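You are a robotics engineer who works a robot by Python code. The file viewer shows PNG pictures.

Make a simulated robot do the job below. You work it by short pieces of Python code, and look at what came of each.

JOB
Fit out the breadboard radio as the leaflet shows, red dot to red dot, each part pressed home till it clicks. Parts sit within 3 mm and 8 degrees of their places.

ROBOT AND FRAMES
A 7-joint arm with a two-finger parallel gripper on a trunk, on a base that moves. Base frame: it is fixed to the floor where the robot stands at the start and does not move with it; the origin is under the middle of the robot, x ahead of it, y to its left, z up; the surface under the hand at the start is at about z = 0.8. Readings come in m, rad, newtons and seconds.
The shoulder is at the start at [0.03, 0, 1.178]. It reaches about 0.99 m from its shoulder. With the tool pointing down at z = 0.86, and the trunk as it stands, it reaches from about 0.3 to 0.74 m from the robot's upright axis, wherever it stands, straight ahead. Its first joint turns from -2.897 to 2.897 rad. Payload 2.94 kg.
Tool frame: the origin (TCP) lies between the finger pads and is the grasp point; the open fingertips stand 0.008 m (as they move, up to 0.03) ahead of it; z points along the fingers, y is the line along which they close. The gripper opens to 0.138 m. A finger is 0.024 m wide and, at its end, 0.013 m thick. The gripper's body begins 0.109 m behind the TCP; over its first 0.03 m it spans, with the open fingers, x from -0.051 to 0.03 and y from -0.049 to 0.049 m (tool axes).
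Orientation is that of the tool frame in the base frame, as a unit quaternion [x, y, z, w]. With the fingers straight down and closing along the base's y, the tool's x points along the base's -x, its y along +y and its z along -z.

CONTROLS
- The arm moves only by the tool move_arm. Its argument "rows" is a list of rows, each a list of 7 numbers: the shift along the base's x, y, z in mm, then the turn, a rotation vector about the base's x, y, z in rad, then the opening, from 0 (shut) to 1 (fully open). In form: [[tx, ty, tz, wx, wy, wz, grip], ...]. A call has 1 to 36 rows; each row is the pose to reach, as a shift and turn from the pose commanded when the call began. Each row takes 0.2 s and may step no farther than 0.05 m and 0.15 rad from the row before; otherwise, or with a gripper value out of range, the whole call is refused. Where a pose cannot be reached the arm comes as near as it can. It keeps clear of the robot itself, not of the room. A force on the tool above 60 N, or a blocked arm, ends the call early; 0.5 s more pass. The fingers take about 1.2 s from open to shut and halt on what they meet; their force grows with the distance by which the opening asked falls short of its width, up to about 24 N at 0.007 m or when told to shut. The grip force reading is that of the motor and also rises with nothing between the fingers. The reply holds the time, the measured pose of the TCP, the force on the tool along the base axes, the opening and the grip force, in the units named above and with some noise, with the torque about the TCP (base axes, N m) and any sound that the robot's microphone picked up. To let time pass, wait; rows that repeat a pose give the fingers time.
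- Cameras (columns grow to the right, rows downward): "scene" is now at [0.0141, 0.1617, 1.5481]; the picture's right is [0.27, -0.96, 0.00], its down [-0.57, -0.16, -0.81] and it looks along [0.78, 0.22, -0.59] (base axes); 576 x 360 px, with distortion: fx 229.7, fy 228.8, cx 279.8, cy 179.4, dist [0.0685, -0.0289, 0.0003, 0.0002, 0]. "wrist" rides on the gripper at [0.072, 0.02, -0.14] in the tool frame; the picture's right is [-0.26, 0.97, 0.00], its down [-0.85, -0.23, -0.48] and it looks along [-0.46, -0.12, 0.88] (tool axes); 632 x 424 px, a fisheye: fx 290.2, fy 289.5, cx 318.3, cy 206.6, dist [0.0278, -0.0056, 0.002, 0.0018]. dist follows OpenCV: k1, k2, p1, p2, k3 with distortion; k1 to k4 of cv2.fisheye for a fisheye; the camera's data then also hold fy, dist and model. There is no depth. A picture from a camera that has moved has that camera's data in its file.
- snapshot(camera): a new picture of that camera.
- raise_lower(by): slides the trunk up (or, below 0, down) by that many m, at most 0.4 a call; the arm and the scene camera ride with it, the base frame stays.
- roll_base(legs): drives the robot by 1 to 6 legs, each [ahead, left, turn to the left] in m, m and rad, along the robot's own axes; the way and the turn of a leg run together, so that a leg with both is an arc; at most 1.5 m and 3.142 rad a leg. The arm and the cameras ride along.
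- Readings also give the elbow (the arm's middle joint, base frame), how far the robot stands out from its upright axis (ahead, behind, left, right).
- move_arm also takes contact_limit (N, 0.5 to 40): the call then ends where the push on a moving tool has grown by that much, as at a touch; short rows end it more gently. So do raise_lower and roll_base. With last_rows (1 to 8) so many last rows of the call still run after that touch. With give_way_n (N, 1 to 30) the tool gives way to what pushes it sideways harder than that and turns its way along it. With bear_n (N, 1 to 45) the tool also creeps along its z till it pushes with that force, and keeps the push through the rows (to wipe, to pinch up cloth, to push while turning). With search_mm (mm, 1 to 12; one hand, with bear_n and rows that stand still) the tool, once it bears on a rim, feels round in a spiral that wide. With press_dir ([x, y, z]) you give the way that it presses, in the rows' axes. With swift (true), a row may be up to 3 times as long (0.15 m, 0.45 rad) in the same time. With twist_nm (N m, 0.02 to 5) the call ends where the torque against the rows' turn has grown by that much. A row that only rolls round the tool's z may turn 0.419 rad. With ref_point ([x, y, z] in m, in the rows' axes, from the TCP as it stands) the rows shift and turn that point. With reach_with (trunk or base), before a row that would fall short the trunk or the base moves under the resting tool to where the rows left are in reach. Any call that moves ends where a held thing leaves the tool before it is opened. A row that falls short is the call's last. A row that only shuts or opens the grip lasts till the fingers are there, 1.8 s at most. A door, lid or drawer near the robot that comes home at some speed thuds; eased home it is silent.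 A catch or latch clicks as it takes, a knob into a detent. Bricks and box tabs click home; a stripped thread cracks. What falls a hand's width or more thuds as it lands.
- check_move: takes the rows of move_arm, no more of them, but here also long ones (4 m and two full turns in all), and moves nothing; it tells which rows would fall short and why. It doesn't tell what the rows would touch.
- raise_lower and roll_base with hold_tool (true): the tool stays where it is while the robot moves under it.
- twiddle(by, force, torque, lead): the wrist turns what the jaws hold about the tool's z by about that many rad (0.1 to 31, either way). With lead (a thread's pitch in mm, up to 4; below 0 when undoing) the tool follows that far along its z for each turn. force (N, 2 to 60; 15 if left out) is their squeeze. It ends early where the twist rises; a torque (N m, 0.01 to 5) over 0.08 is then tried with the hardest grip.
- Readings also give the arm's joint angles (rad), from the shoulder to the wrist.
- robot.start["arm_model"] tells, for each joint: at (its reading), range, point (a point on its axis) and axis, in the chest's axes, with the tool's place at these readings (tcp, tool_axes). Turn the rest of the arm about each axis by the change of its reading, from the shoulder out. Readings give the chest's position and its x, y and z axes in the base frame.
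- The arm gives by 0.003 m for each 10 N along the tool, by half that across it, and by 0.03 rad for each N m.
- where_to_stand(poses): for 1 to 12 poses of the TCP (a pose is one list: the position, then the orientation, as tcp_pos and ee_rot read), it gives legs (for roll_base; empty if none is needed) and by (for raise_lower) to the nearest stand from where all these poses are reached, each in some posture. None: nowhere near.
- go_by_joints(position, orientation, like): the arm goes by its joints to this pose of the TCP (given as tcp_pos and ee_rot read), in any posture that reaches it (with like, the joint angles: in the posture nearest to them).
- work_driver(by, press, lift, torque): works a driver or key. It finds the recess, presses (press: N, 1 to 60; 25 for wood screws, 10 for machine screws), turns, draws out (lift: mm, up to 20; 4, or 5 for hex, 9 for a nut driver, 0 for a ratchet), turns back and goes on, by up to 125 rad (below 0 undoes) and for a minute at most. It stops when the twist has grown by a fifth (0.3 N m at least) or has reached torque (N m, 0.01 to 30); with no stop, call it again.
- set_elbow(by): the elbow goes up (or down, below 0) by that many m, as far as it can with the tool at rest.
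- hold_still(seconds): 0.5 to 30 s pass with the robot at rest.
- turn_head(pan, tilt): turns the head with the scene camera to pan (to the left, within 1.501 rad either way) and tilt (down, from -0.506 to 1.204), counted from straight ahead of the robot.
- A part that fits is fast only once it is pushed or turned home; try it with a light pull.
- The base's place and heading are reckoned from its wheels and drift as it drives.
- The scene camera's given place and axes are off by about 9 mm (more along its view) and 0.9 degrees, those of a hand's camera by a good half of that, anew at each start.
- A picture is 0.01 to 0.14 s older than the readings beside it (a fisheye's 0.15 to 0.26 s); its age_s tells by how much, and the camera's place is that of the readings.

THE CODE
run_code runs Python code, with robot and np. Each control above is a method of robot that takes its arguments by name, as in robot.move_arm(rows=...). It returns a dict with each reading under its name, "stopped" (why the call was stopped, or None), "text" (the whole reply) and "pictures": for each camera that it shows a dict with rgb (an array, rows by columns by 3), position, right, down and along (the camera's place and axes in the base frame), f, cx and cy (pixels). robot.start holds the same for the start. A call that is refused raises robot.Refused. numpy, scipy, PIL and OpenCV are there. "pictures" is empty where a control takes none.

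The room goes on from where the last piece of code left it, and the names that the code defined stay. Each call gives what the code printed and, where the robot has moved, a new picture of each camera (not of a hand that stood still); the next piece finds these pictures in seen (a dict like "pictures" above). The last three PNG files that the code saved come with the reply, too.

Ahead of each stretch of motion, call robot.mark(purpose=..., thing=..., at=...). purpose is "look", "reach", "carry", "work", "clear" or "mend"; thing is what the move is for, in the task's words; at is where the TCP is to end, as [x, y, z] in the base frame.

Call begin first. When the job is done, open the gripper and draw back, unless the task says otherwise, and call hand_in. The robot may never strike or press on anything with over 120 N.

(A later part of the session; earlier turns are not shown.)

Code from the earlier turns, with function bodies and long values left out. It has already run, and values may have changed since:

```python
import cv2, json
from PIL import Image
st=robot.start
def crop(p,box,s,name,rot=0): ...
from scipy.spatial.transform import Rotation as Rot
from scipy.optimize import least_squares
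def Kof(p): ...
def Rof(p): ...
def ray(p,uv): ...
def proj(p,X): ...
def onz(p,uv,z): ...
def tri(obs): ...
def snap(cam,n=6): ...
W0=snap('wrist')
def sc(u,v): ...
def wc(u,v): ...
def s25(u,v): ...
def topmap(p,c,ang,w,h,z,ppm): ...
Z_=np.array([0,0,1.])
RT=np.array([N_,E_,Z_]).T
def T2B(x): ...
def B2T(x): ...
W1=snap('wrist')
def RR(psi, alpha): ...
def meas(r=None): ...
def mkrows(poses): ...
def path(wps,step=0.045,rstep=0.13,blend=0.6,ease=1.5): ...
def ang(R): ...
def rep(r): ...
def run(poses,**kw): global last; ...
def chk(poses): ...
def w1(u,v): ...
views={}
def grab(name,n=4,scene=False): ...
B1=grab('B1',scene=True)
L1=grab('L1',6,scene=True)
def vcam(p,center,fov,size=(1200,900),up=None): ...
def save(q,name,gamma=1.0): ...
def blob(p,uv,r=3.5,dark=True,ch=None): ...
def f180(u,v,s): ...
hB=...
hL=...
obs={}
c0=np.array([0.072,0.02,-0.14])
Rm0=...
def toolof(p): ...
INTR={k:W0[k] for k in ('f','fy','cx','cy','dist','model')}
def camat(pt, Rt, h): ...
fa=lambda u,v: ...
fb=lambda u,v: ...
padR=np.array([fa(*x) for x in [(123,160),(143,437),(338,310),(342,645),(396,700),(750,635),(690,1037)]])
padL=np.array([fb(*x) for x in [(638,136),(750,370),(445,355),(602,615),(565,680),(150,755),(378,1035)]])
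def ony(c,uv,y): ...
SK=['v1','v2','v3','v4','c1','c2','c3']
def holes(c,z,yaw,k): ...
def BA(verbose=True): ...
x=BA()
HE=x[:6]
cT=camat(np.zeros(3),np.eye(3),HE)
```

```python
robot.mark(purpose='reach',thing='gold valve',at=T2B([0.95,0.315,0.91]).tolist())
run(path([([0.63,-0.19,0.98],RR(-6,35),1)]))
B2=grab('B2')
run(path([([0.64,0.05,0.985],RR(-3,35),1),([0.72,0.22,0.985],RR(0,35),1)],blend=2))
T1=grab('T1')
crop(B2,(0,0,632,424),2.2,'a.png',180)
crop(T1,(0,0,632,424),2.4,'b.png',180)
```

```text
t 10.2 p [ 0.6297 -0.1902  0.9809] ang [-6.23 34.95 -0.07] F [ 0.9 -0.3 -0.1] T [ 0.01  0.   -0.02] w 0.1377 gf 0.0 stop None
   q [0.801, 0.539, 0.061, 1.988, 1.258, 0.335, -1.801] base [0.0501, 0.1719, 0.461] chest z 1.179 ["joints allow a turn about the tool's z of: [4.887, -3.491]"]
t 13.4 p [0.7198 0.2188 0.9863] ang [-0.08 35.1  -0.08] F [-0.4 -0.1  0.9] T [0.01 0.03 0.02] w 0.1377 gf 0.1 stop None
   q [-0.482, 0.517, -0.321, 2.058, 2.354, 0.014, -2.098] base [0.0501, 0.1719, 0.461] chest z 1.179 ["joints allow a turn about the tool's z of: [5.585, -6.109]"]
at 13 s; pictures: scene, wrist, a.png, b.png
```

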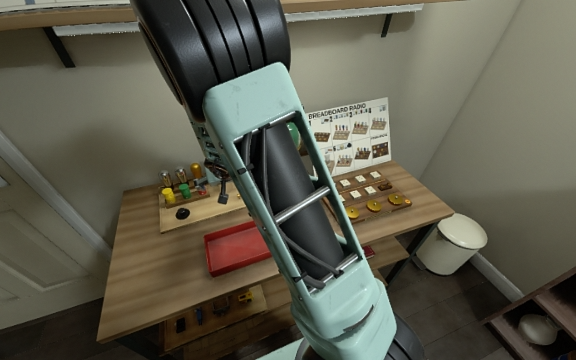

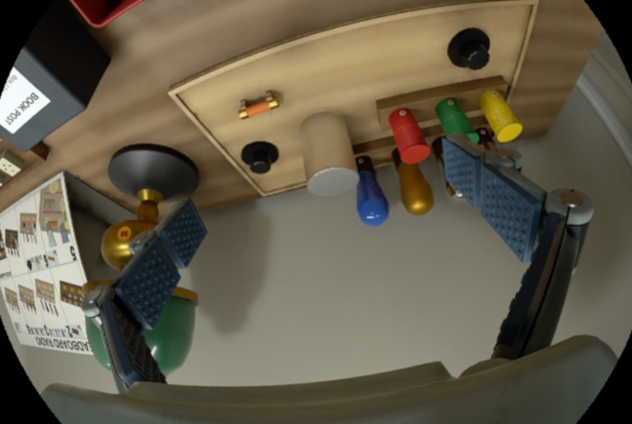

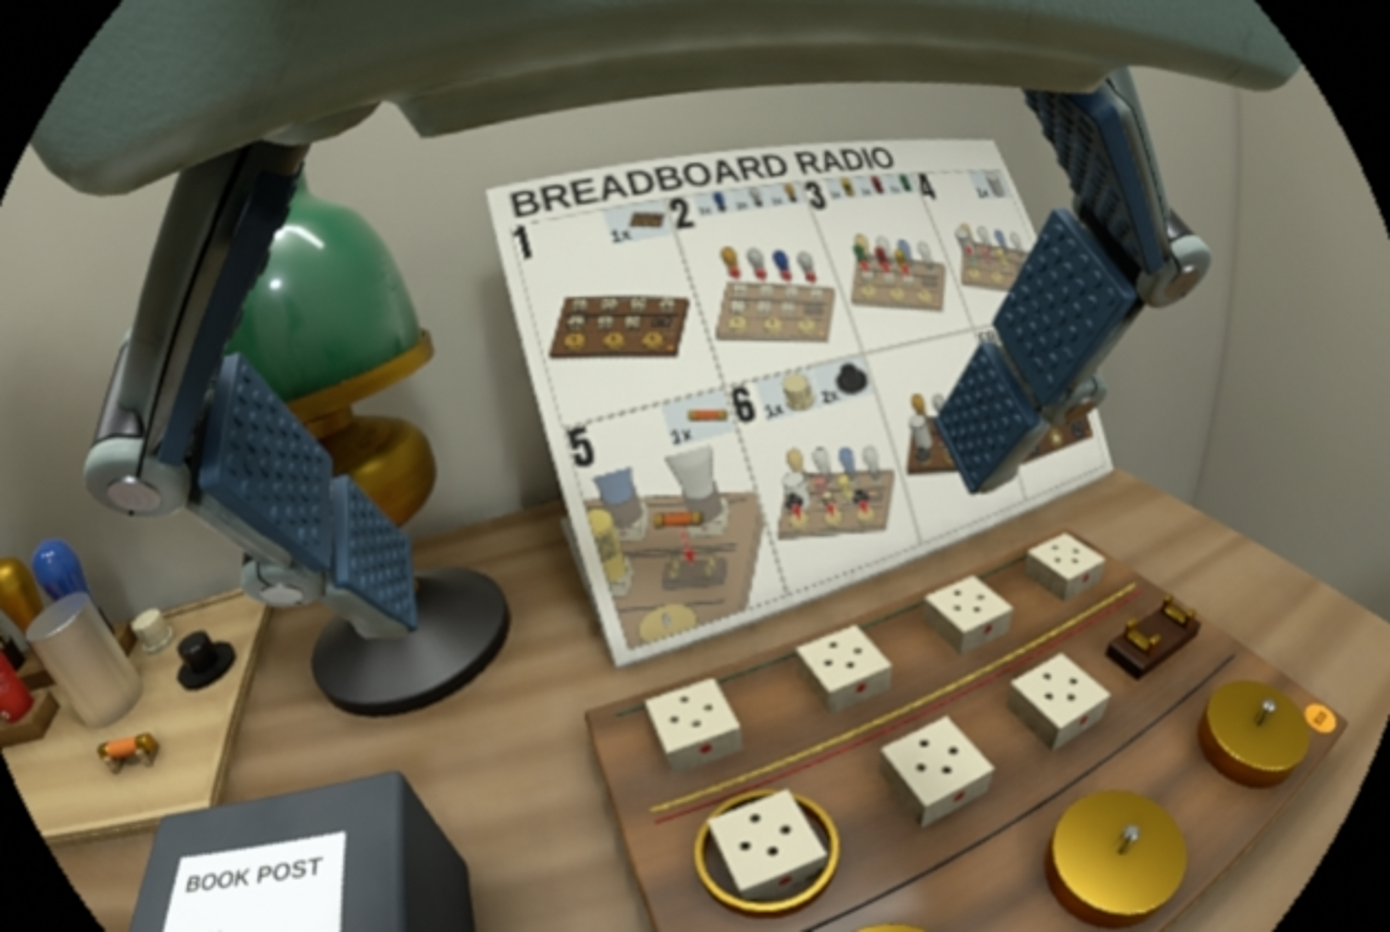

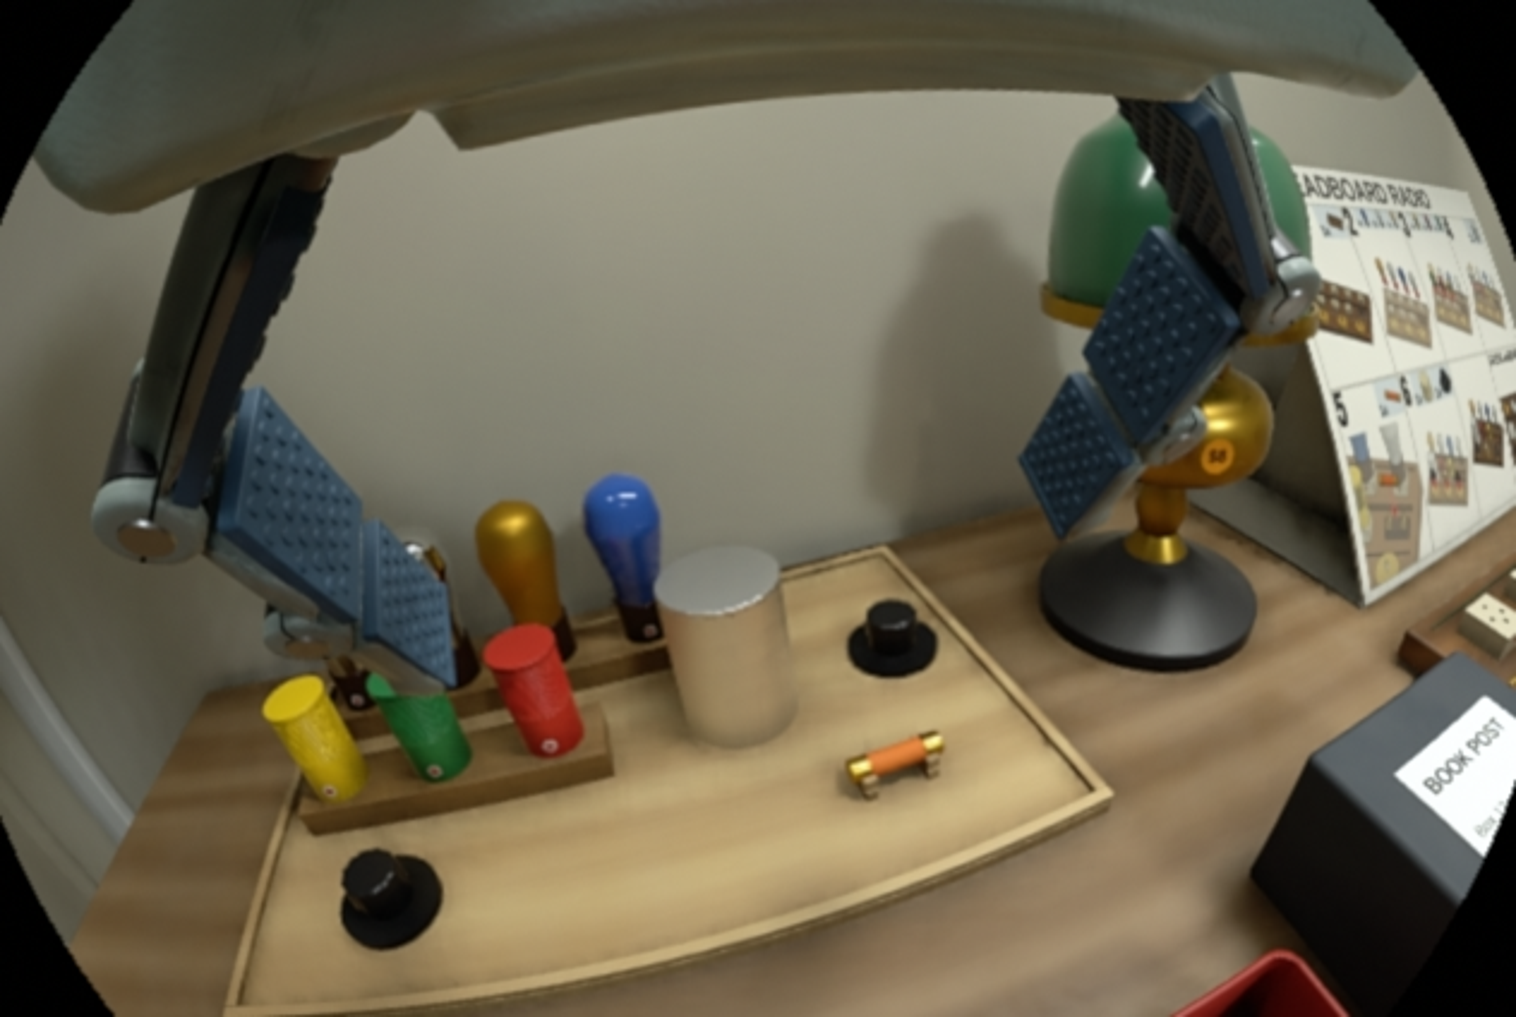

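```python
def cal(p):
    """view with calibrated camera, in the TABLE frame"""
    p=p.get('raw',p); c=camat(*toolof(p),HE); c.update(rgb=p['rgb'],fl=p['fl'],raw=p); return c
def setboard(x):
    global HE,ZS,YAW,KITE,SC
    HE=x[:6];ZS,YAW=x[6:8];KITE=x[8:11];SC={s:x[11+2*i:13+2*i] for i,s in enumerate(SK)}
setboard(x)
def addobs(vn,socks,shift=(0,0),r=3.0):
    c=cal(views[vn])
    for s in socks:
        P=proj(c,holes(SC[s],ZS,YAW,KITE)); out=[]
        for i in range(4):
            b=blob(c,P[i]+shift,r); obs[(vn,s,i)]=b[0]; out.append(np.round(b[0]-P[i],1).tolist())
        print(s,out)
hB2={'v1':[(688,699),(675,720),(706,709),(697,724)],'v2':[(837,644),(828,663),(857,651),(850,665)],'v3':[(961,591),(957,608),(979,596),(976,608)],'v4':[(1060,545),(1059,560),(1076,549),(1075,561)],
     'c1':[(755,818),(745,846),(785,829),(772,851)],'c2':[(924,743),(921,768),(953,751),(947,770)],'c3':[(1050,676),(1050,696),(1073,681),(1071,697)]}
for k,l in hB2.items():
    for i,uv in enumerate(l): obs[('B2',k,i)]=blob(B2,f180(*uv,2.2),3)[0]
    print(k,np.round(np.array([obs[('B2',k,i)] for i in range(4)]).mean(0)-proj(cal(B2),holes(SC[k],ZS,YAW,KITE)).mean(0),2))
x=BA(); setboard(x)
cT=camat(np.zeros(3),np.eye(3),HE)
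print(np.c_[ony(cT,padR,.0689),ony(cT,padL,-.0689)])
def vcam(p,center,fov,size=(1200,900),up=(0,0,1)):
    p=cal(p)
    d=ray(p,center)[0] if len(center)==2 else np.array(center)-p['position']
    d=d/np.linalg.norm(d)
    r=np.cross(d,up); r/=np.linalg.norm(r); dn=np.cross(d,r)
    f=size[0]/2/np.tan(np.radians(fov)/2)
    q=dict(position=p['position'],right=r,down=dn,along=d,f=f,fy=f,cx=size[0]/2,cy=size[1]/2,dist=np.zeros(5),model='radial')
    a,b=np.meshgrid((np.arange(size[0])-q['cx'])/f,(np.arange(size[1])-q['cy'])/f)
    uv=proj(p,p['position']+d+a[...,None]*r+b[...,None]*dn).astype(np.float32)
    q['rgb']=np.clip(cv2.remap(p['fl'],uv[...,0],uv[...,1],cv2.INTER_LANCZOS4),0,255).astype(np.uint8)
    return q
qa=vcam(T1,(0.92,0.30,0.85),50,(1500,900)); save(qa,'a.png',0.8)
qb=vcam(W1,(0.92,0.30,0.85),32,(1500,900)); save(qb,'b.png',0.8)
qc=vcam(B2,(0.90,0.21,0.84),26,(1200,1000)); save(qc,'c.png',0.8)
```

```text
v1 [ 3.94 -4.7 ]
v2 [ 2.83 -4.59]
v3 [ 1.88 -4.37]
v4 [ 1.34 -4.27]
c1 [ 3.96 -6.05]
c2 [ 2.51 -5.68]
c3 [ 1.56 -4.99]
h [-0.011  -0.0032  0.0118  0.0007 -0.0192 -0.0162] [0.0007 0.0002 0.0007 0.0008 0.0027 0.0009]
z,yaw,k 0.8383026121932126 0.6806288841547382 [0.0098 0.008  0.0066] [0.0009 0.0027]
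[[ 0.7066  0.7076  0.7086  0.7099  0.6337  0.6347  0.6356]
 [-0.1921 -0.2684 -0.3447 -0.4212 -0.197  -0.2721 -0.3421]] [0.001  0.0002]
rms px 0.10571442637785104 pads [ 0.4251 -2.0387  0.4827 -2.5938  1.4076 -1.393   0.0364 -0.8406 -0.5021 -0.6939 -0.5605  0.2794 -2.4966  1.2902]
['B1', 'B2', 'L1'] 
 [[ 0.      0.0011  0.0001  0.0001 -0.      0.0013]
 [ 0.0001 -0.0007  0.0001 -0.0006 -0.     -0.0002]
 [-0.0001 -0.0003 -0.0002  0.0004  0.0001 -0.0008]]
[[ 0.0102  0.0689  0.0071  0.0096 -0.0689  0.0058]
 [-0.0124  0.0689  0.0069 -0.013  -0.0689  0.0051]
 [ 0.0113  0.0689 -0.0267  0.0114 -0.0689 -0.0281]
 [-0.0112  0.0689 -0.0276 -0.0114 -0.0689 -0.028 ]
 [-0.0107  0.0689 -0.0351 -0.0112 -0.0689 -0.0351]
 [ 0.0124  0.0689 -0.0671  0.0123 -0.0689 -0.0668]
 [-0.0094  0.0689 -0.0683 -0.0103 -0.0689 -0.0668]]
at 13 s; pictures: a.png, b.png, c.png
```

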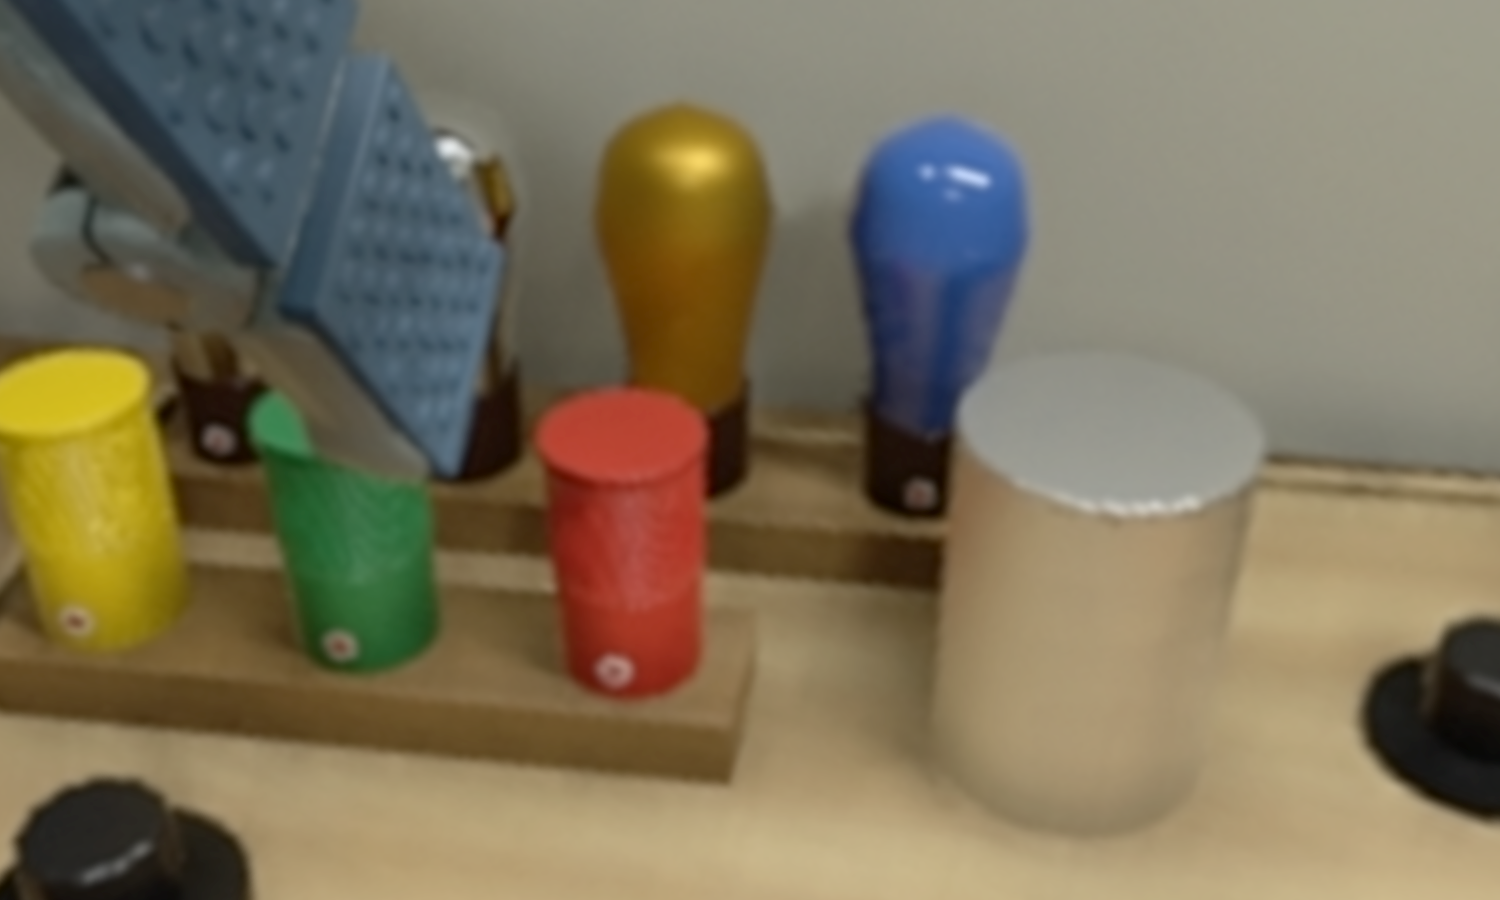

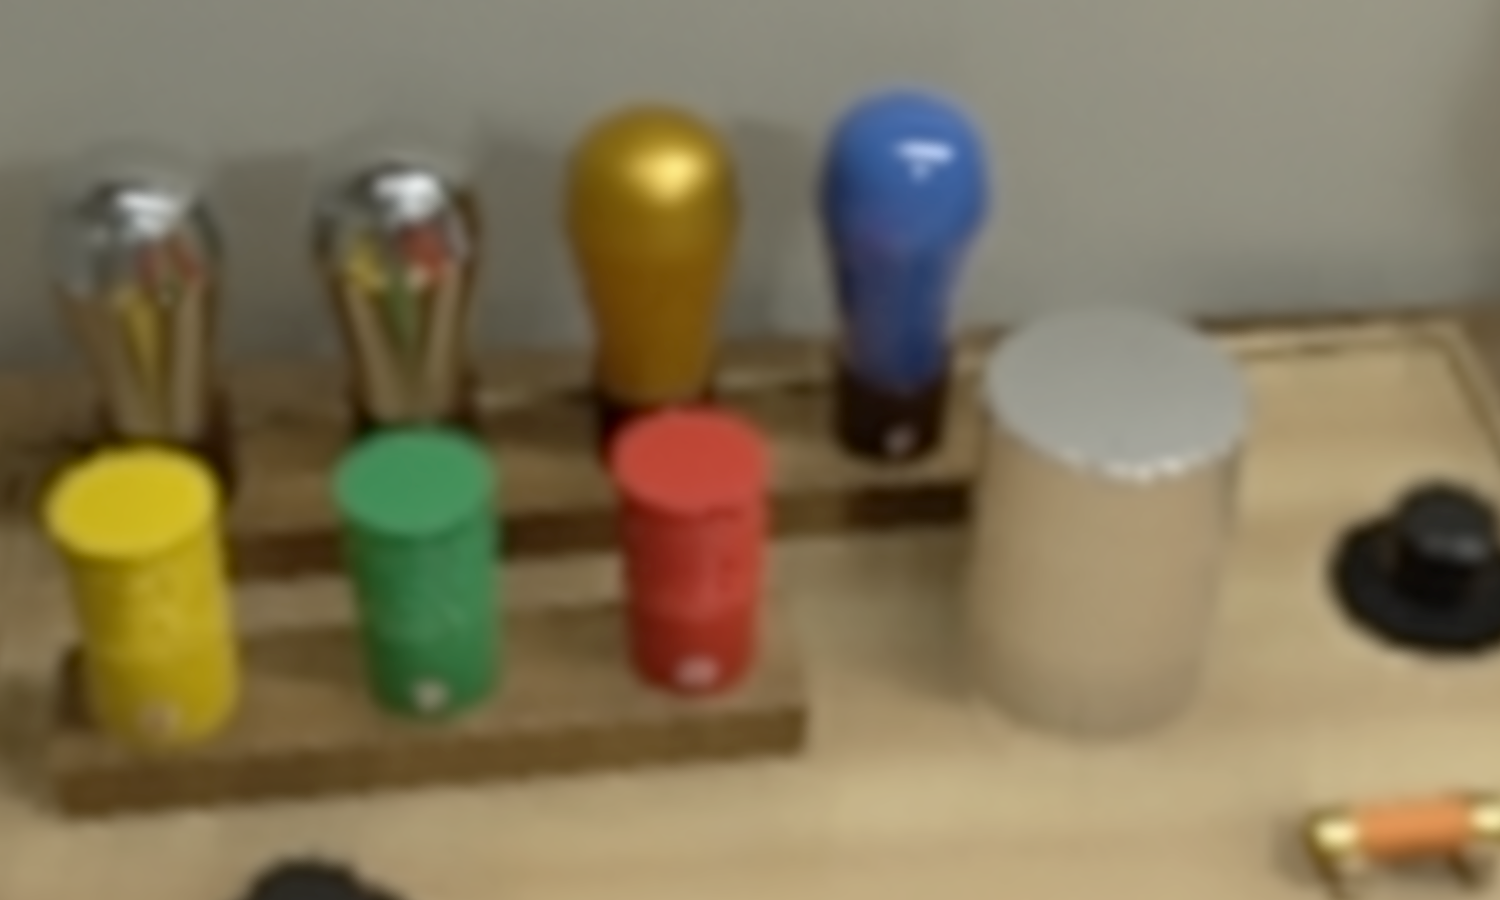

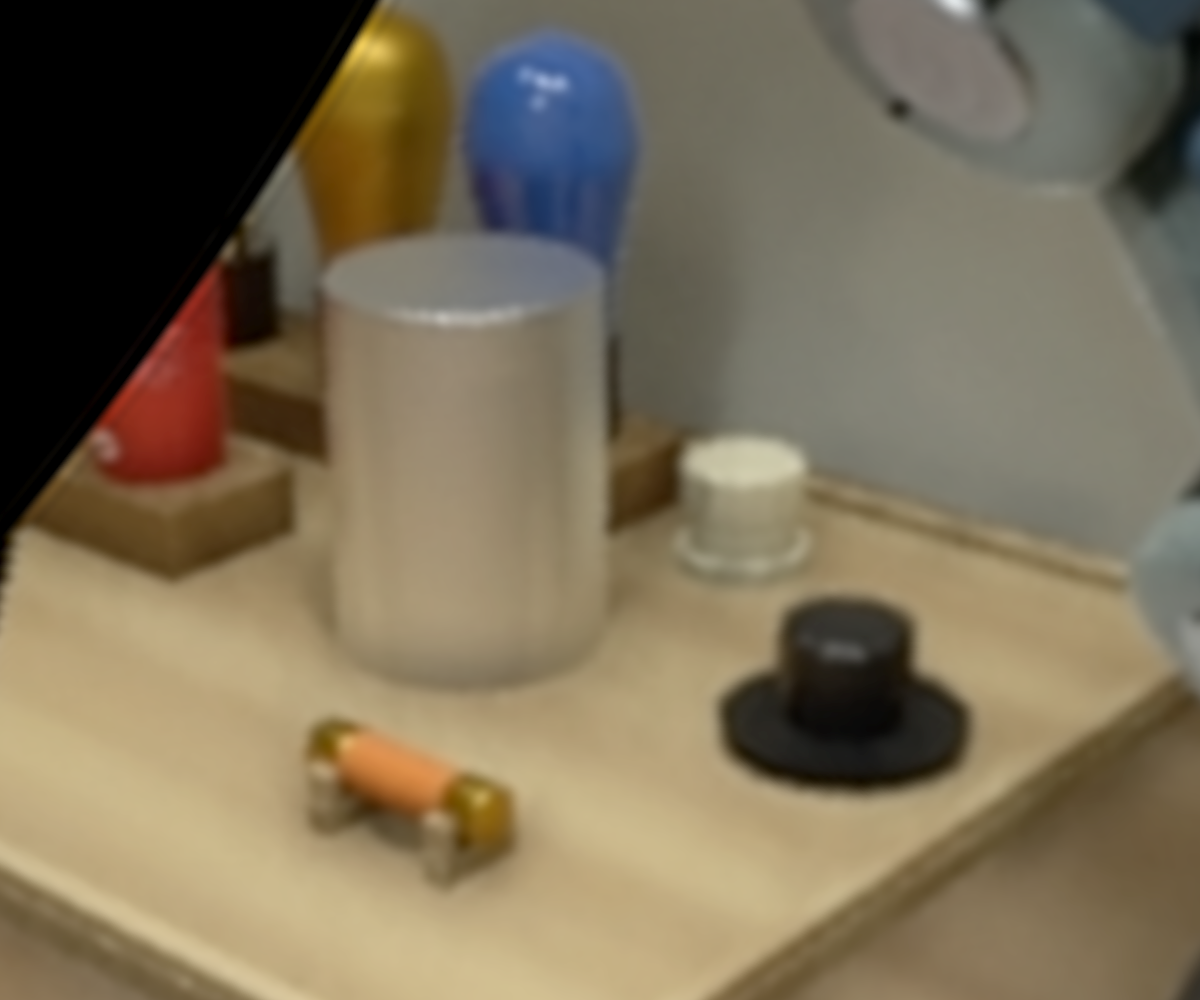

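```python
def rect(c,o,a,b,w,h,ppm):
    x,y=np.meshgrid(np.arange(int(w*ppm))/ppm,np.arange(int(h*ppm))/ppm)
    X=o+x[...,None]*a+y[...,None]*b; uv=proj(c,X).astype(np.float32)
    return cv2.remap(c['fl'],uv[...,0],uv[...,1],cv2.INTER_CUBIC),uv
# static mask of the open gripper
stack=np.array([views[k]['fl'] for k in ('W1','B1','L1','B2','T1')]+[W0['fl']])
MASK=np.ones((424,632),np.uint8)
for poly in ([(438,132),(470,130),(525,148),(525,178),(596,188),(596,230),(565,335),(632,335),(632,424),(0,424),(0,380),(110,380),(76,305),(112,275),(126,236),(165,200),(195,194),(212,233),(185,280),(152,335),(172,378),(320,378),(445,357),(490,355),(520,265),(440,182)],):
    cv2.fillPoly(MASK,[np.array(poly,np.int32)],0)
MASK[stack.max((0,3))<12]=0; MASK=cv2.erode(MASK,np.ones((5,5),np.uint8)); MASK[:2]=0; MASK[:,:2]=0; MASK[:,-2:]=0
cL,cB2,cB1=cal(L1),cal(B2),cal(B1)
BL=tri([(cL,f180(372,845,2.4)),(cB2,f180(617,666,2.2)),(cB1,f180(524,430,2.2))]);BR=tri([(cL,f180(1149,660,2.4)),(cB2,f180(1113,468,2.2))]);TR=tri([(cL,f180(1016,147,2.4)),(cB2,f180(993,140,2.2))])
print(BL,BR,TR)
la=BR[0]-BL[0]; LW=np.linalg.norm(la); la/=LW; lb=BR[0]-TR[0]; lb-=la*(la@lb); LH=np.linalg.norm(lb); lb/=LH; lo=BL[0]-lb*LH
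def tracks(names,o,a,b,w,h,ppm,half=14,srch=14,maxc=150,q=0.03,thr=0.85):
    R={}
    for n_ in names:
        im,uv=rect(cal(views[n_]),o,a,b,w,h,ppm); m=cv2.remap(MASK,uv[...,0],uv[...,1],cv2.INTER_NEAREST)
        R[n_]=(cv2.GaussianBlur(im,(0,0),1.5),uv,cv2.erode(m,np.ones((2*half+5,)*2,np.uint8)))
    out=[];used=np.ones_like(R[names[0]][2]); B=half+srch+1; used[:B]=0;used[-B:]=0;used[:,:B]=0;used[:,-B:]=0
    for ref in names[:2]:
        im,uv,m=R[ref]; pts=cv2.goodFeaturesToTrack(im.mean(2),maxc,q,half,mask=m*used,blockSize=9)
        if pts is None: continue
        for x_,y_ in pts[:,0].astype(int):
            t={ref:uv[y_,x_].astype(float)}; T=im[y_-half:y_+half+1,x_-half:x_+half+1]
            for n_ in names:
                if n_==ref or not R[n_][2][y_,x_]: continue
                s=cv2.matchTemplate(R[n_][0][y_-half-srch:y_+half+srch+1,x_-half-srch:x_+half+srch+1],T,cv2.TM_CCOEFF_NORMED)
                j,i=np.unravel_index(s.argmax(),s.shape)
                if s[j,i]<thr or min(i,j)==0 or max(i,j)==2*srch: continue
                g=np.array([s[j,i+1]-s[j,i-1],s[j+1,i]-s[j-1,i]])/2; hxy=(s[j+1,i+1]+s[j-1,i-1]-s[j+1,i-1]-s[j-1,i+1])/4
                d=-np.linalg.solve(np.array([[s[j,i+1]+s[j,i-1]-2*s[j,i],hxy],[hxy,s[j+1,i]+s[j-1,i]-2*s[j,i]]]),g)
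                if np.abs(d).max()>1: continue
                t[n_]=proj(cal(views[n_]),o+(x_+i-srch+d[0])/ppm*a+(y_+j-srch+d[1])/ppm*b)
            if len(t)>1: out.append((o+x_/ppm*a+y_/ppm*b,t)); cv2.circle(used,(int(x_),int(y_)),half,0,-1)
    return out,R
trL,R_=tracks(['B2','L1','B1','T1','W1'],lo-la*.02-lb*.02,la,lb,LW+.04,LH+.04,1300)
from collections import Counter
print(len(trL),Counter(v for _,t in trL for v in t))
ims=[np.clip(R_[k][0],0,255).astype(np.uint8) for k in R_]
save(np.vstack([np.hstack(ims[:2]),np.hstack(ims[2:4]),np.hstack([ims[4],ims[4]*0])]),'a.png')
```

```text
(array([ 0.7916, -0.1706,  0.8047]), [array([-0.7, -0. ]), array([-1.4,  0.8]), array([ 1.8, -0.7])]) (array([ 0.8093, -0.5968,  0.8028]), [array([-0.1, -0.2]), array([0.1, 0.1])]) (array([ 0.9553, -0.59  ,  1.0709]), [array([-0.1, -1.7]), array([0. , 1.3])])
234 Counter({'L1': 216, 'B2': 198, 'T1': 182, 'B1': 104, 'W1': 31})
at 13 s; pictures: a.png
```

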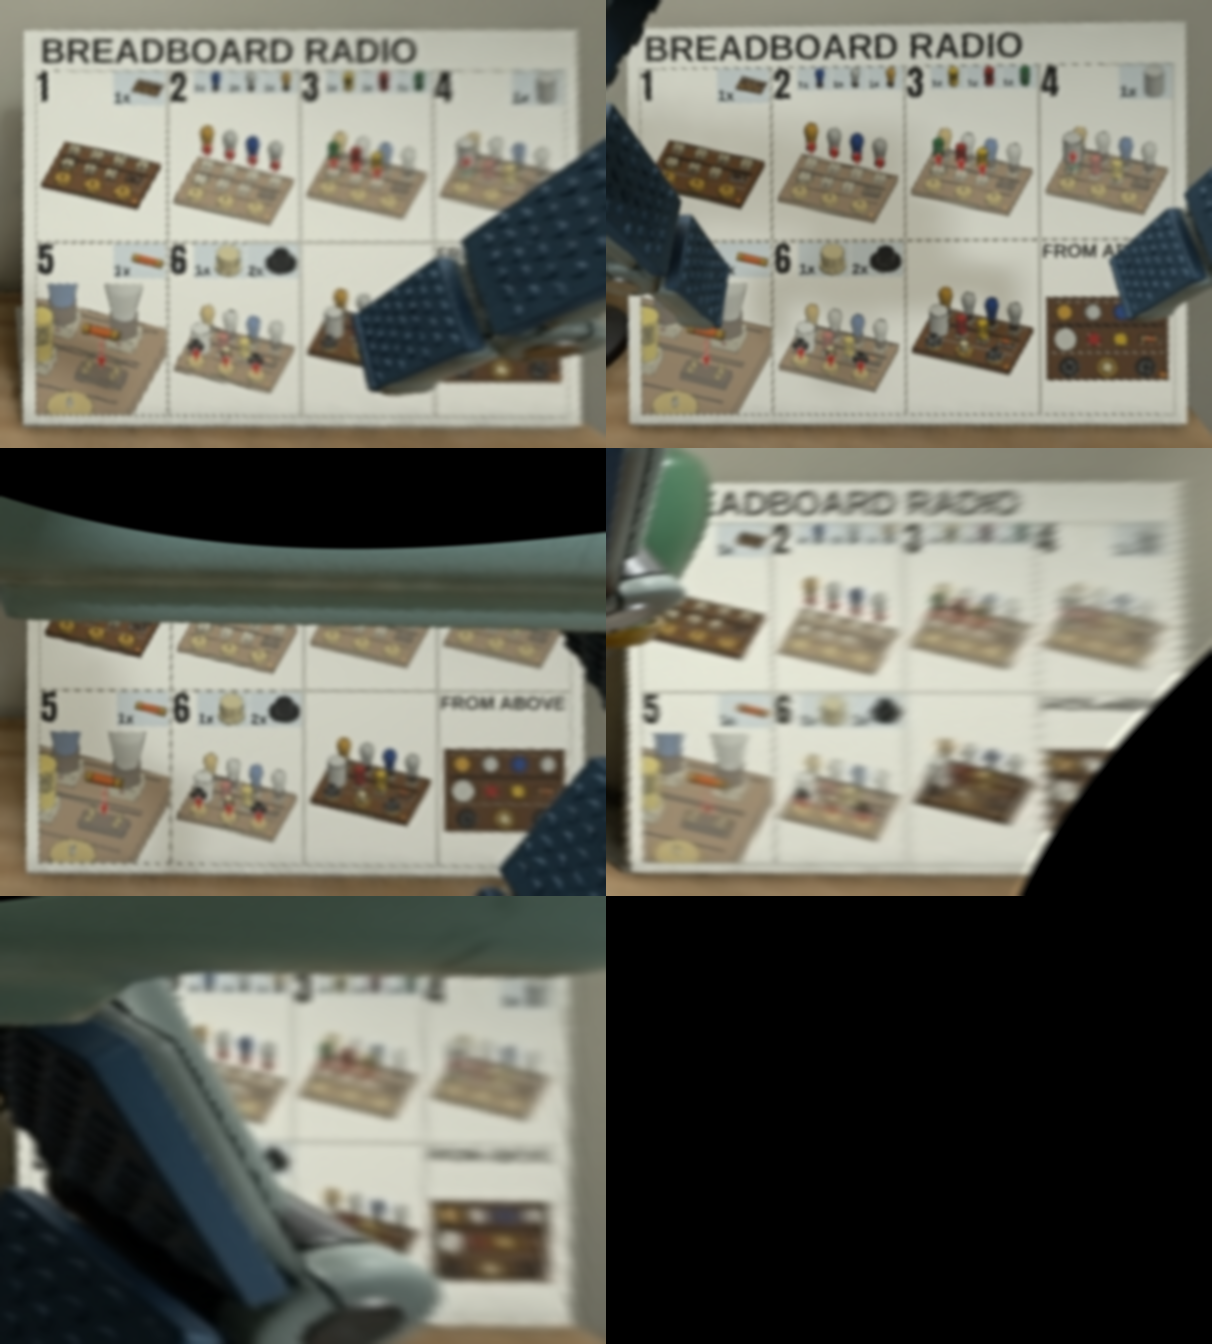

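```python
def BA2(free_intr=False,sp=.0003,sr=.0005,hs=.01,padw=1.0,verbose=True):
    vn=sorted({o[0] for o in obs}|{v for _,t in trL for v in t}); tl={v:toolof(views[v]) for v in vn}
    idx={v:[i for i,(_,t) in enumerate(trL) if v in t] for v in vn}; UV={v:np.array([trL[i][1][v] for i in idx[v]]) for v in vn}
    ln=np.cross(la,lb); info={}
    def f(x):
        h=x[:6]; z,yaw=x[6:8]; k=x[8:11]; C=x[11:25].reshape(7,2); pl=x[25:28]; it=x[28:33]; dv=x[33:].reshape(-1,6)
        I=dict(f=INTR['f']*(1+it[0]),fy=INTR['fy']*(1+it[0]+it[4]),cx=INTR['cx']+it[1]*300,cy=INTR['cy']+it[2]*300,dist=INTR['dist']+[it[3],0,0,0])
        H={s:holes(C[i],z,yaw,k) for i,s in enumerate(SK)}; r=[]; r2=[]; cams={}
        nn=ln+pl[0]*la+pl[1]*lb; oo=lo+ln*pl[2]; Xs=np.zeros((len(trL),3)); Wt=np.zeros(len(trL))
        for j,v in enumerate(vn):
            c=camat(tl[v][0]+dv[j,:3],Rot.from_rotvec(dv[j,3:]).as_matrix()@tl[v][1],h); c.update(I); cams[v]=c
            ks=[o for o in obs if o[0]==v]
            if ks: r.append(((proj(c,np.array([H[o[1]][o[2]] for o in ks]))-np.array([obs[o] for o in ks]))/0.15).ravel())
            if idx[v]:
                d=ray(c,UV[v]); t=((oo-c['position'])@nn)/(d@nn); w=(d@nn)**2/t**2; Xs[idx[v]]+=(c['position']+d*t[:,None])*w[:,None]; Wt[idx[v]]+=w
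        Xs/=Wt[:,None]
        for v in vn:
            if idx[v]: e_=(proj(cams[v],Xs[idx[v]])-UV[v]); info[v]=round(float(np.median(np.abs(e_))),3); r2.append((e_/0.4).ravel())
        c=camat(np.zeros(3),np.eye(3),h); c.update(I); PR=ony(c,padR,.0689)
        info['pad']=(proj(c,PR*[1,-1,1])-padL).ravel(); info['PR']=np.c_[PR,ony(c,padL,-.0689)][:4]; info['holes']=np.sqrt(np.mean(np.concatenate(r)**2))*.15
        r2=np.concatenate(r2); r2=np.sign(r2)*np.sqrt(np.log1p(r2**2))
        return np.concatenate(r+[r2,info['pad']/padw,h/np.r_[[hs]*3,[.01]*3],(dv/np.r_[[sp]*3,[sr]*3]).ravel(),it/(0.02 if free_intr else 1e-6)])
    s=least_squares(f,np.r_[x[:25],np.zeros(8+6*len(vn))],x_scale=1e-3); sd=np.sqrt(np.diag(np.linalg.inv(s.jac.T@s.jac))); y=s.x; f(y)
    if verbose:
        print('cost',s.cost,'h',y[:6],sd[:6]);print('intr',y[28:33],sd[28:33]);print('z,yaw,k',y[6],np.degrees(y[7]),y[8:11],sd[6:8]);print(y[11:25].reshape(7,2).T,sd[11:13]);print(info)
        print(vn,'\n',y[33:].reshape(-1,6))
    return y
y1=BA2(False); y2=BA2(True); y3=BA2(False,.002,.004)
```

```text
cost 245.9122255359654 h [-0.0109 -0.0019  0.0123  0.0069 -0.0187 -0.0102] [0.0008 0.0001 0.0008 0.0006 0.0022 0.0006]
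intr [-0. -0. -0. -0. -0.] [0. 0. 0. 0. 0.]
z,yaw,k 0.8386336951668328 0.2530267355408362 [0.0098 0.008  0.0065] [0.0008 0.0026]
[[ 0.7059  0.7064  0.7069  0.7074  0.6333  0.6338  0.6343]
 [-0.1931 -0.2691 -0.345  -0.4209 -0.1974 -0.2722 -0.342 ]] [0.0011 0.0002]
{'B1': 0.064, 'B2': 0.08, 'L1': 0.06, 'T1': 0.088, 'W1': 0.111, 'pad': array([ 0.9453, -1.2951,  1.3995, -2.2306,  1.3484, -0.5459,  0.3467, -0.5159, -0.3378, -0.4107, -1.1767,  0.7066, -2.9676,  1.0557]), 'PR': array([[ 0.0102,  0.0689,  0.0075,  0.0102, -0.0689,  0.0061],
       [-0.0124,  0.0689,  0.0076, -0.0123, -0.0689,  0.0051],
       [ 0.0115,  0.0689, -0.0266,  0.0119, -0.0689, -0.0276],
       [-0.011 ,  0.0689, -0.0272, -0.011 , -0.0689, -0.0277]]), 'holes': np.float64(0.1122416166901804)}
['B1', 'B2', 'L1', 'T1', 'W1'] 
 [[ 0.0002  0.0017 -0.0004  0.0005  0.0001  0.0011]
 [ 0.0003 -0.0011 -0.0002 -0.0012 -0.0016 -0.    ]
 [-0.0006 -0.0006 -0.0012  0.0034  0.0033 -0.0004]
 [ 0.0001  0.0001  0.0013 -0.0021 -0.001   0.0003]
 [-0.0001 -0.0002  0.0005 -0.0012 -0.0005 -0.0004]]
cost 161.68289653140027 h [-0.0108 -0.0031  0.015   0.0146 -0.0071 -0.0052] [0.0011 0.0002 0.0009 0.0022 0.0027 0.0012]
intr [-0.0085 -0.0178 -0.0059  0.0005  0.0012] [0.0022 0.0026 0.0017 0.0012 0.002 ]
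z,yaw,k 0.8370458395690331 0.43529948552902653 [0.0098 0.008  0.0066] [0.001  0.0027]
[[ 0.7054  0.706   0.7066  0.7073  0.6328  0.6333  0.6339]
 [-0.1915 -0.2679 -0.3442 -0.4203 -0.1963 -0.2713 -0.3414]] [0.0011 0.0003]
{'B1': 0.066, 'B2': 0.088, 'L1': 0.067, 'T1': 0.116, 'W1': 0.135, 'pad': array([ 0.2102, -1.1296,  0.4059, -2.0283,  1.4902, -0.6629,  0.118 , -0.5221, -0.3938, -0.4531, -0.0922,  0.4227, -2.38  ,  0.9815]), 'PR': array([[ 0.0111,  0.0689,  0.0087,  0.0108, -0.0689,  0.008 ],
       [-0.0113,  0.0689,  0.0087, -0.0118, -0.0689,  0.0072],
       [ 0.012 ,  0.0689, -0.0247,  0.0125, -0.0689, -0.0258],
       [-0.0104,  0.0689, -0.0254, -0.0104, -0.0689, -0.0257]]), 'holes': np.float64(0.07085012101812216)}
['B1', 'B2', 'L1', 'T1', 'W1'] 
 [[ 0.0006  0.0015 -0.      0.0002  0.0003  0.0008]
 [-0.0001 -0.0007  0.0004 -0.0017 -0.0009 -0.0002]
 [-0.0004 -0.0006 -0.0011  0.0012  0.0016 -0.0002]
 [ 0.0004  0.0001  0.0006 -0.0003 -0.0008  0.001 ]
 [-0.0005 -0.0003  0.0001 -0.0005  0.0001 -0.0013]]
cost 64.00863354579356 h [-0.0086 -0.0021  0.0078  0.0046 -0.0031 -0.0095] [0.0039 0.0004 0.004  0.0021 0.004  0.0019]
intr [-0. -0. -0. -0. -0.] [0. 0. 0. 0. 0.]
z,yaw,k 0.8390275837947396 0.31443336862897037 [0.0097 0.008  0.0065] [0.0042 0.0037]
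[[ 0.698   0.6985  0.699   0.6995  0.6262  0.6266  0.6271]
 [-0.1927 -0.2686 -0.3446 -0.4205 -0.1971 -0.272  -0.342 ]] [0.0041 0.0011]
{'B1': 0.051, 'B2': 0.036, 'L1': 0.032, 'T1': 0.075, 'W1': 0.076, 'pad': array([ 0.664 , -0.8516,  1.2175, -1.7937,  1.3216, -0.0526,  0.4465, -0.0155, -0.1689,  0.1136, -0.8448,  1.394 , -2.4526,  1.7623]), 'PR': array([[ 0.0146,  0.0689,  0.0036,  0.0146, -0.0689,  0.0026],
       [-0.008 ,  0.0689,  0.0041, -0.0079, -0.0689,  0.002 ],
       [ 0.0153,  0.0689, -0.0304,  0.0159, -0.0689, -0.0312],
       [-0.0072,  0.0689, -0.0306, -0.007 , -0.0689, -0.0309]]), 'holes': np.float64(0.05078925929176725)}
['B1', 'B2', 'L1', 'T1', 'W1'] 
 [[-0.0003  0.0019 -0.0012 -0.0006  0.0003  0.0016]
 [ 0.0004 -0.0013  0.0001 -0.0059 -0.0035 -0.0021]
 [-0.0002 -0.0006 -0.0009  0.0057  0.006   0.001 ]
 [ 0.      0.0002  0.0016 -0.003  -0.0019 -0.0006]
 [ 0.0001 -0.0002  0.0004 -0.0037 -0.0004  0.0007]]
at 13 s; pictures: none, as the robot has not moved
```

```python
r=robot.snapshot(camera='wrist'); a0=r['pictures']['wrist']; print(a0['age_s'],a0['position'],a0['along'])
last=robot.hold_still(seconds=0.5); rep(last)
T1b=grab('T1b'); print(T1b['age_s'],toolof(T1b)[0],ang(toolof(T1b)[1]),toolof(T1)[0],ang(toolof(T1)[1]))
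g0=T1['rgb'].mean(2).astype(np.uint8);g1=T1b['rgb'].mean(2).astype(np.uint8)
pts=cv2.goodFeaturesToTrack(g0,100,.05,8,mask=cv2.erode(MASK,np.ones((21,21),np.uint8)))
p1,s_,_=cv2.calcOpticalFlowPyrLK(g0,g1,pts,None); print(np.median(p1-pts,0),np.std(p1-pts,0))
for k,p in views.items(): print(k,toolof(p)[0],ang(toolof(p)[1]),p['meas'][0],ang(p['meas'][1]),p['cmd'][0],ang(p['cmd'][1]))
AM=st['arm_model']; AX=np.array(AM['axis']); AX/=np.linalg.norm(AX,axis=1)[:,None]; PT=np.array(AM['point']); Q0=np.array(AM['at']); QR=np.array(AM['range'])
def FKc(q):
    R=np.eye(3);t=np.zeros(3);ax=[];pt=[]
    for a,p,d in zip(AX,PT,np.array(q)-Q0):
        ax.append(R@a);pt.append(R@p+t); Ri=Rot.from_rotvec(a*d).as_matrix(); t=t+R@(p-Ri@p); R=R@Ri
    return R@np.array(AM['tcp'])+t,R@np.array(AM['tool_axes']).T,np.array(ax),np.array(pt)
def FK(q,chest=None):
    cp,ca=chest or (last['chest position'],last['chest axes']); C=RT.T@np.array(ca).T; o=B2T(cp); p,R,ax,pt=FKc(q)
    return C@p+o,C@R,ax@C.T,pt@C.T+o
for k,p in views.items():
    if 'q' in p: f_=FK(p['q'],p['chest']); print(k,f_[0],ang(f_[1]),p['chest'])
```

```text
0.188 [0.4168 0.4702 1.0563] [ 0.8485  0.2735 -0.4531]
t 13.9 p [0.7198 0.2188 0.9863] ang [-0.08 35.1  -0.08] F [ 0.4 -0.1 -0.5] T [ 0.    0.   -0.03] w 0.1377 gf 0.1 stop None
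   q [-0.482, 0.517, -0.321, 2.058, 2.354, 0.014, -2.098] base [0.0501, 0.1719, 0.461] chest z 1.179 ['mean force: [-0.5, 0.17, -0.19]']
0.196 [0.7204 0.2198 0.9835] [-0.04 35.24  0.04] [0.7203 0.2198 0.9835] [-0.04 35.23  0.04]
[[ 0.4563 -0.0092]] [[0.1738 0.1456]]
W1 [0.4857 0.3266 1.1185] [ 0.21 -0.02  0.04] [0.4845 0.3264 1.1182] [0.24 0.   0.  ] [0.4845 0.3264 1.1182] [0.24 0.   0.  ]
B1 [ 0.5804 -0.2407  0.9891] [0.07 7.47 0.39] [ 0.5802 -0.2401  0.99  ] [0.09 7.51 0.38] [ 0.58 -0.24  0.99] [-0.  8.  0.]
L1 [ 0.6908 -0.3788  0.9853] [ 3.   34.91 -0.2 ] [ 0.6882 -0.38    0.9859] [ 2.97 34.82 -0.11] [ 0.69  -0.38   0.985] [ 3. 35.  0.]
B2 [ 0.6318 -0.1894  0.9805] [-6.2  34.97  0.04] [ 0.6297 -0.1902  0.9809] [-6.23 34.95 -0.07] [ 0.63 -0.19  0.98] [-6. 35.  0.]
T1 [0.7203 0.2198 0.9835] [-0.04 35.23  0.04] [0.7198 0.2188 0.9863] [-0.08 35.1  -0.08] [0.72  0.22  0.985] [ 0. 35.  0.]
T1b [0.7204 0.2198 0.9835] [-0.04 35.24  0.04] [0.7198 0.2188 0.9863] [-0.08 35.1  -0.08] [0.72  0.22  0.985] [ 0. 35.  0.]
B1 [ 0.5795 -0.2395  0.9901] [0.07 7.49 0.45] ([0.051, 0.1681, 1.1789], [[0.8969, 0.4422, 0.0], [-0.4422, 0.8969, 0.0], [0.0, 0.0, 1.0]])
L1 [ 0.69   -0.3791  0.9865] [ 3.06 34.87 -0.21] ([0.0509, 0.1682, 1.1788], [[0.8969, 0.4422, 0.0001], [-0.4422, 0.8969, -0.0002], [-0.0002, 0.0001, 1.0]])
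B2 [ 0.6304 -0.1901  0.9816] [-6.28 34.98 -0.12] ([0.051, 0.168, 1.179], [[0.8969, 0.4422, 0.0], [-0.4422, 0.8969, 0.0001], [0.0, -0.0001, 1.0]])
T1 [0.7203 0.2188 0.9848] [-0.03 35.16 -0.12] ([0.051, 0.168, 1.179], [[0.8969, 0.4422, 0.0], [-0.4422, 0.8969, 0.0], [0.0, 0.0, 1.0]])
T1b [0.7203 0.2189 0.9848] [-0.03 35.16 -0.12] ([0.051, 0.1681, 1.179], [[0.8969, 0.4422, 0.0], [-0.4422, 0.8969, 0.0], [0.0, 0.0, 1.0]])
at 14 s; pictures: scene, wrist
```

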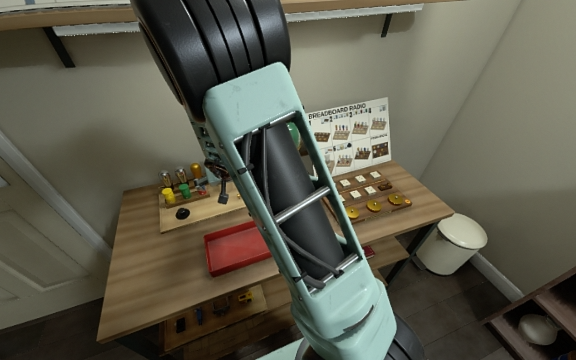

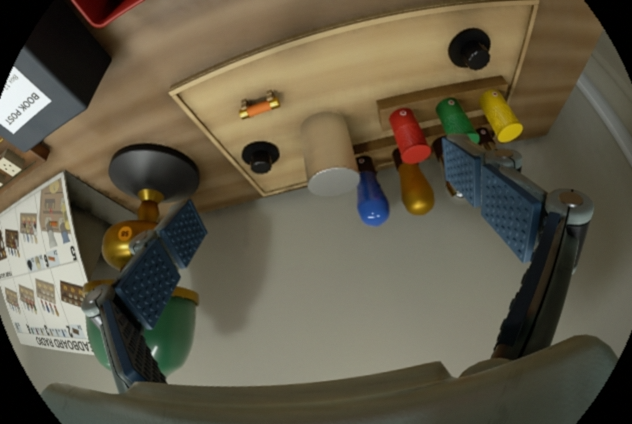

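```python
import inspect
def padres(h):
    c=camat(np.zeros(3),np.eye(3),h); PR=ony(c,padR,.0689); PL=ony(c,padL,-.0689)
    return np.r_[(proj(c,PR*[1,-1,1])-padL).ravel(),(PR[:,0].mean()+PL[:,0].mean())/2/.0002,((PR[:2,2].mean()+PL[:2,2].mean())/2-.007)/.0005]
s=least_squares(lambda h:np.r_[padres(h),(h[3:]-[.0048,-.008,-.0095])/[.0015,.003,.0015]],y3[:6],x_scale=1e-3); print(s.x,s.fun)
x=y3[:25].copy(); x[:6]=s.x; setboard(x)
def repx(q,old,uv): return proj(old,q['position']+ray(q,uv)[0])
Hold=np.array([-0.011,-0.0032,0.0118,0.0007,-0.0192,-0.0162])
oT,oW,oB=[camat(*toolof(v),Hold) for v in (T1,W1,B2)]
cT1,cW1,cB2=cal(T1b),cal(W1),cal(B2)
def t3(a=None,b=None,c=None):
    o=[]
    if a: o.append((cT1,repx(qa,oT,a)+[.45,0]))
    if b: o.append((cW1,repx(qb,oW,b)))
    if c: o.append((cB2,repx(qc,oB,c)))
    return tri(o)
for n_,a in dict(reddot=((616,671),(697,669),(104,445)),grndot=((340,646),(429,693)),yeldot=((76,622),(158,718)),bludot=((920,492),(900,437)),redtop=((623,433),(691,460)),yeltop=((70,393),(133,504)),cantop=((1112,431),(1116,390),(465,277)),
    bluebulb=((940,232),(904,190),(552,140)),goldbulb=((685,212),(653,205)),rackFRbot=((730,781),(803,748),(175,576)),rackFRtop=((735,722),(807,705),(172,519)),res=(None,(1420,826),(412,780)),knob2top=((1490,655),(1448,522),(849,626))).items():
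    print(n_,*t3(*a))
for n_,X,wpx in (('bulb',t3((940,232),(904,190))[0],178),('coil top',t3((623,433),(691,460))[0],170),('can',t3((1112,431),(1116,390))[0],303),('coilbase',t3((616,671),(697,669))[0]+[.014,0,0],138),('vbase',t3((920,492),(900,437))[0]+[.014,.06,.015],122)):
    print(n_,wpx/qa['f']*((X-qa['position'])@qa['along']))
```

```text
[-0.0107 -0.0022  0.012   0.0042 -0.008  -0.0096] [ 0.61   -0.8171  1.1638 -1.7482  1.3183 -0.015   0.4478  0.0392 -0.1542  0.1726 -0.7847  1.4695 -2.3735  1.8607  0.      0.     -0.4262 -0.0044 -0.0726]
reddot [0.8445 0.3142 0.8381] [array([0.9, 1.2]), array([-0.4, -0.6]), array([-0.2, -0.1])]
grndot [0.8456 0.3747 0.8346] [array([0.1, 1.2]), array([-0. , -0.7])]
yeldot [0.8416 0.4339 0.8359] [array([0.1, 1.2]), array([-0.1, -0.8])]
bludot [0.9272 0.258  0.8345] [array([-0.2,  0.9]), array([ 0.2, -0.5])]
redtop [0.8638 0.3145 0.8833] [array([-0.2,  0.9]), array([ 0.1, -0.5])]
yeltop [0.8599 0.4344 0.8826] [array([-0.1,  1. ]), array([ 0. , -0.6])]
cantop [0.8706 0.2191 0.8912] [array([0.6, 1.4]), array([-0.2, -0.3]), array([-0.2, -0.7])]
bluebulb [0.9373 0.2581 0.9012] [array([0.3, 2.2]), array([ 0.1, -0.7]), array([-0.3, -0.8])]
goldbulb [0.9405 0.3181 0.8984] [array([-0.4,  1.1]), array([ 0.3, -0.7])]
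rackFRbot [0.8437 0.2901 0.812 ] [array([0.7, 1.1]), array([-0.3, -0.4]), array([-0.1, -0.2])]
rackFRtop [0.844  0.2893 0.8268] [array([ 0.7, -0.1]), array([-0.3, -0. ]), array([-0.1,  0.1])]
res [0.7982 0.1607 0.8237] [array([-0. , -0.1]), array([0. , 0.1])]
knob2top [0.8886 0.1304 0.8323] [array([-1.7,  0.8]), array([1. , 0.2]), array([ 0. , -0.8])]
bulb 0.041680394364592324
coil top 0.03435807353370439
can 0.060303746602285074
coilbase 0.03006103186363559
vbase 0.030947705469140184
at 14 s; pictures: none, as the robot has not moved
```

```python
cT=camat(np.zeros(3),np.eye(3),HE)
def onx(c,uv,x_):
    d=ray(c,uv); return c['position']+d*((x_-c['position'][0])/d[:,0])[:,None]
print(onx(cT,[fa(*u) for u in [(123,155),(190,140),(280,138),(420,255),(565,270),(683,300),(338,295),(860,545)]],.012))
print(onx(cT,[fb(*u) for u in [(630,135),(510,178),(390,350),(290,400),(205,460)]],.012))
print('lamp base',onz(cT1,f180(1147,600,2.4),.812),tri([(cT1,f180(1157,545,2.4)),(cal(L1),f180(215,710,2.4)),(cal(B1),f180(335,352,2.2))]))
LC=tri([(cT1,f180(1157,545,2.4)),(cal(L1),f180(215,710,2.4)),(cal(B1),f180(335,352,2.2))])[0]
for c,uv in ((cT1,f180(1040,295,2.4)),(cB2,f180(433,345,2.2))):
    d=ray(c,uv)[0]; t=((LC-c['position'])[:2]@d[:2])/(d[:2]@d[:2]); X=c['position']+t*d; print('shade r',np.linalg.norm((X-LC)[:2]),X[2])
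def IK(p,R,q0,chest=None):
    def f(q):
        a=FK(q,chest); return np.r_[(a[0]-p)*100,Rot.from_matrix(a[1]@R.T).as_rotvec()*30,(q-q0)*[.01,.01,.1,.01,.01,.01,.01]]
    s=least_squares(f,q0); return s.x,np.abs(s.fun[:6]).max()
qn=np.array(last['joint angles'])
for tp in ([0.83,0.25,0.985],[0.87,0.258,0.975]):
    q1,e_=IK(np.array(tp),RR(0,40),np.array([-.35,.7,-.15,1.6,-.4,.3,.3])); print(q1,e_)
    print(np.array([FK(qn+(q1-qn)*t)[0] for t in np.linspace(0,1,7)]).T)
```

```text
[[ 0.012   0.0692  0.0082]
 [ 0.012   0.0748  0.0085]
 [ 0.012   0.0807  0.0053]
 [ 0.012   0.0783 -0.0197]
 [ 0.012   0.0851 -0.0261]
 [ 0.012   0.089  -0.0331]
 [ 0.012   0.0707 -0.0229]
 [ 0.012   0.0803 -0.0606]]
[[ 0.012  -0.0697  0.0069]
 [ 0.012  -0.081   0.0049]
 [ 0.012  -0.0781 -0.0216]
 [ 0.012  -0.0855 -0.0256]
 [ 0.012  -0.0902 -0.0316]]
lamp base [ 0.8563 -0.0259  0.812 ] (array([ 0.8738, -0.044 ,  0.8389]), [array([0. , 1.7]), array([-1.2, -1.6]), array([ 1.1, -0.2])])
shade r 0.07577681831688395 0.985568292179358
shade r 0.07260335751832646 0.9841525237510728
[-0.3782  0.7176 -0.1991  1.6994 -0.6806  0.0742  0.9404] 5.7134384623094474e-05
[[0.7203 0.7402 0.7574 0.7732 0.7894 0.808  0.83  ]
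 [0.2189 0.2306 0.2408 0.2477 0.2507 0.2508 0.25  ]
 [0.9848 0.9858 0.9849 0.983  0.9813 0.9816 0.985 ]]
[-0.3389  0.8195 -0.1627  1.5248 -0.4157  0.1384  0.6659] 9.830418348797874e-06
[[0.7203 0.7509 0.7761 0.7977 0.8186 0.842  0.87  ]
 [0.2189 0.2364 0.2524 0.2634 0.2674 0.2649 0.258 ]
 [0.9848 0.9869 0.9856 0.9814 0.9765 0.9734 0.975 ]]
at 14 s; pictures: none, as the robot has not moved
```

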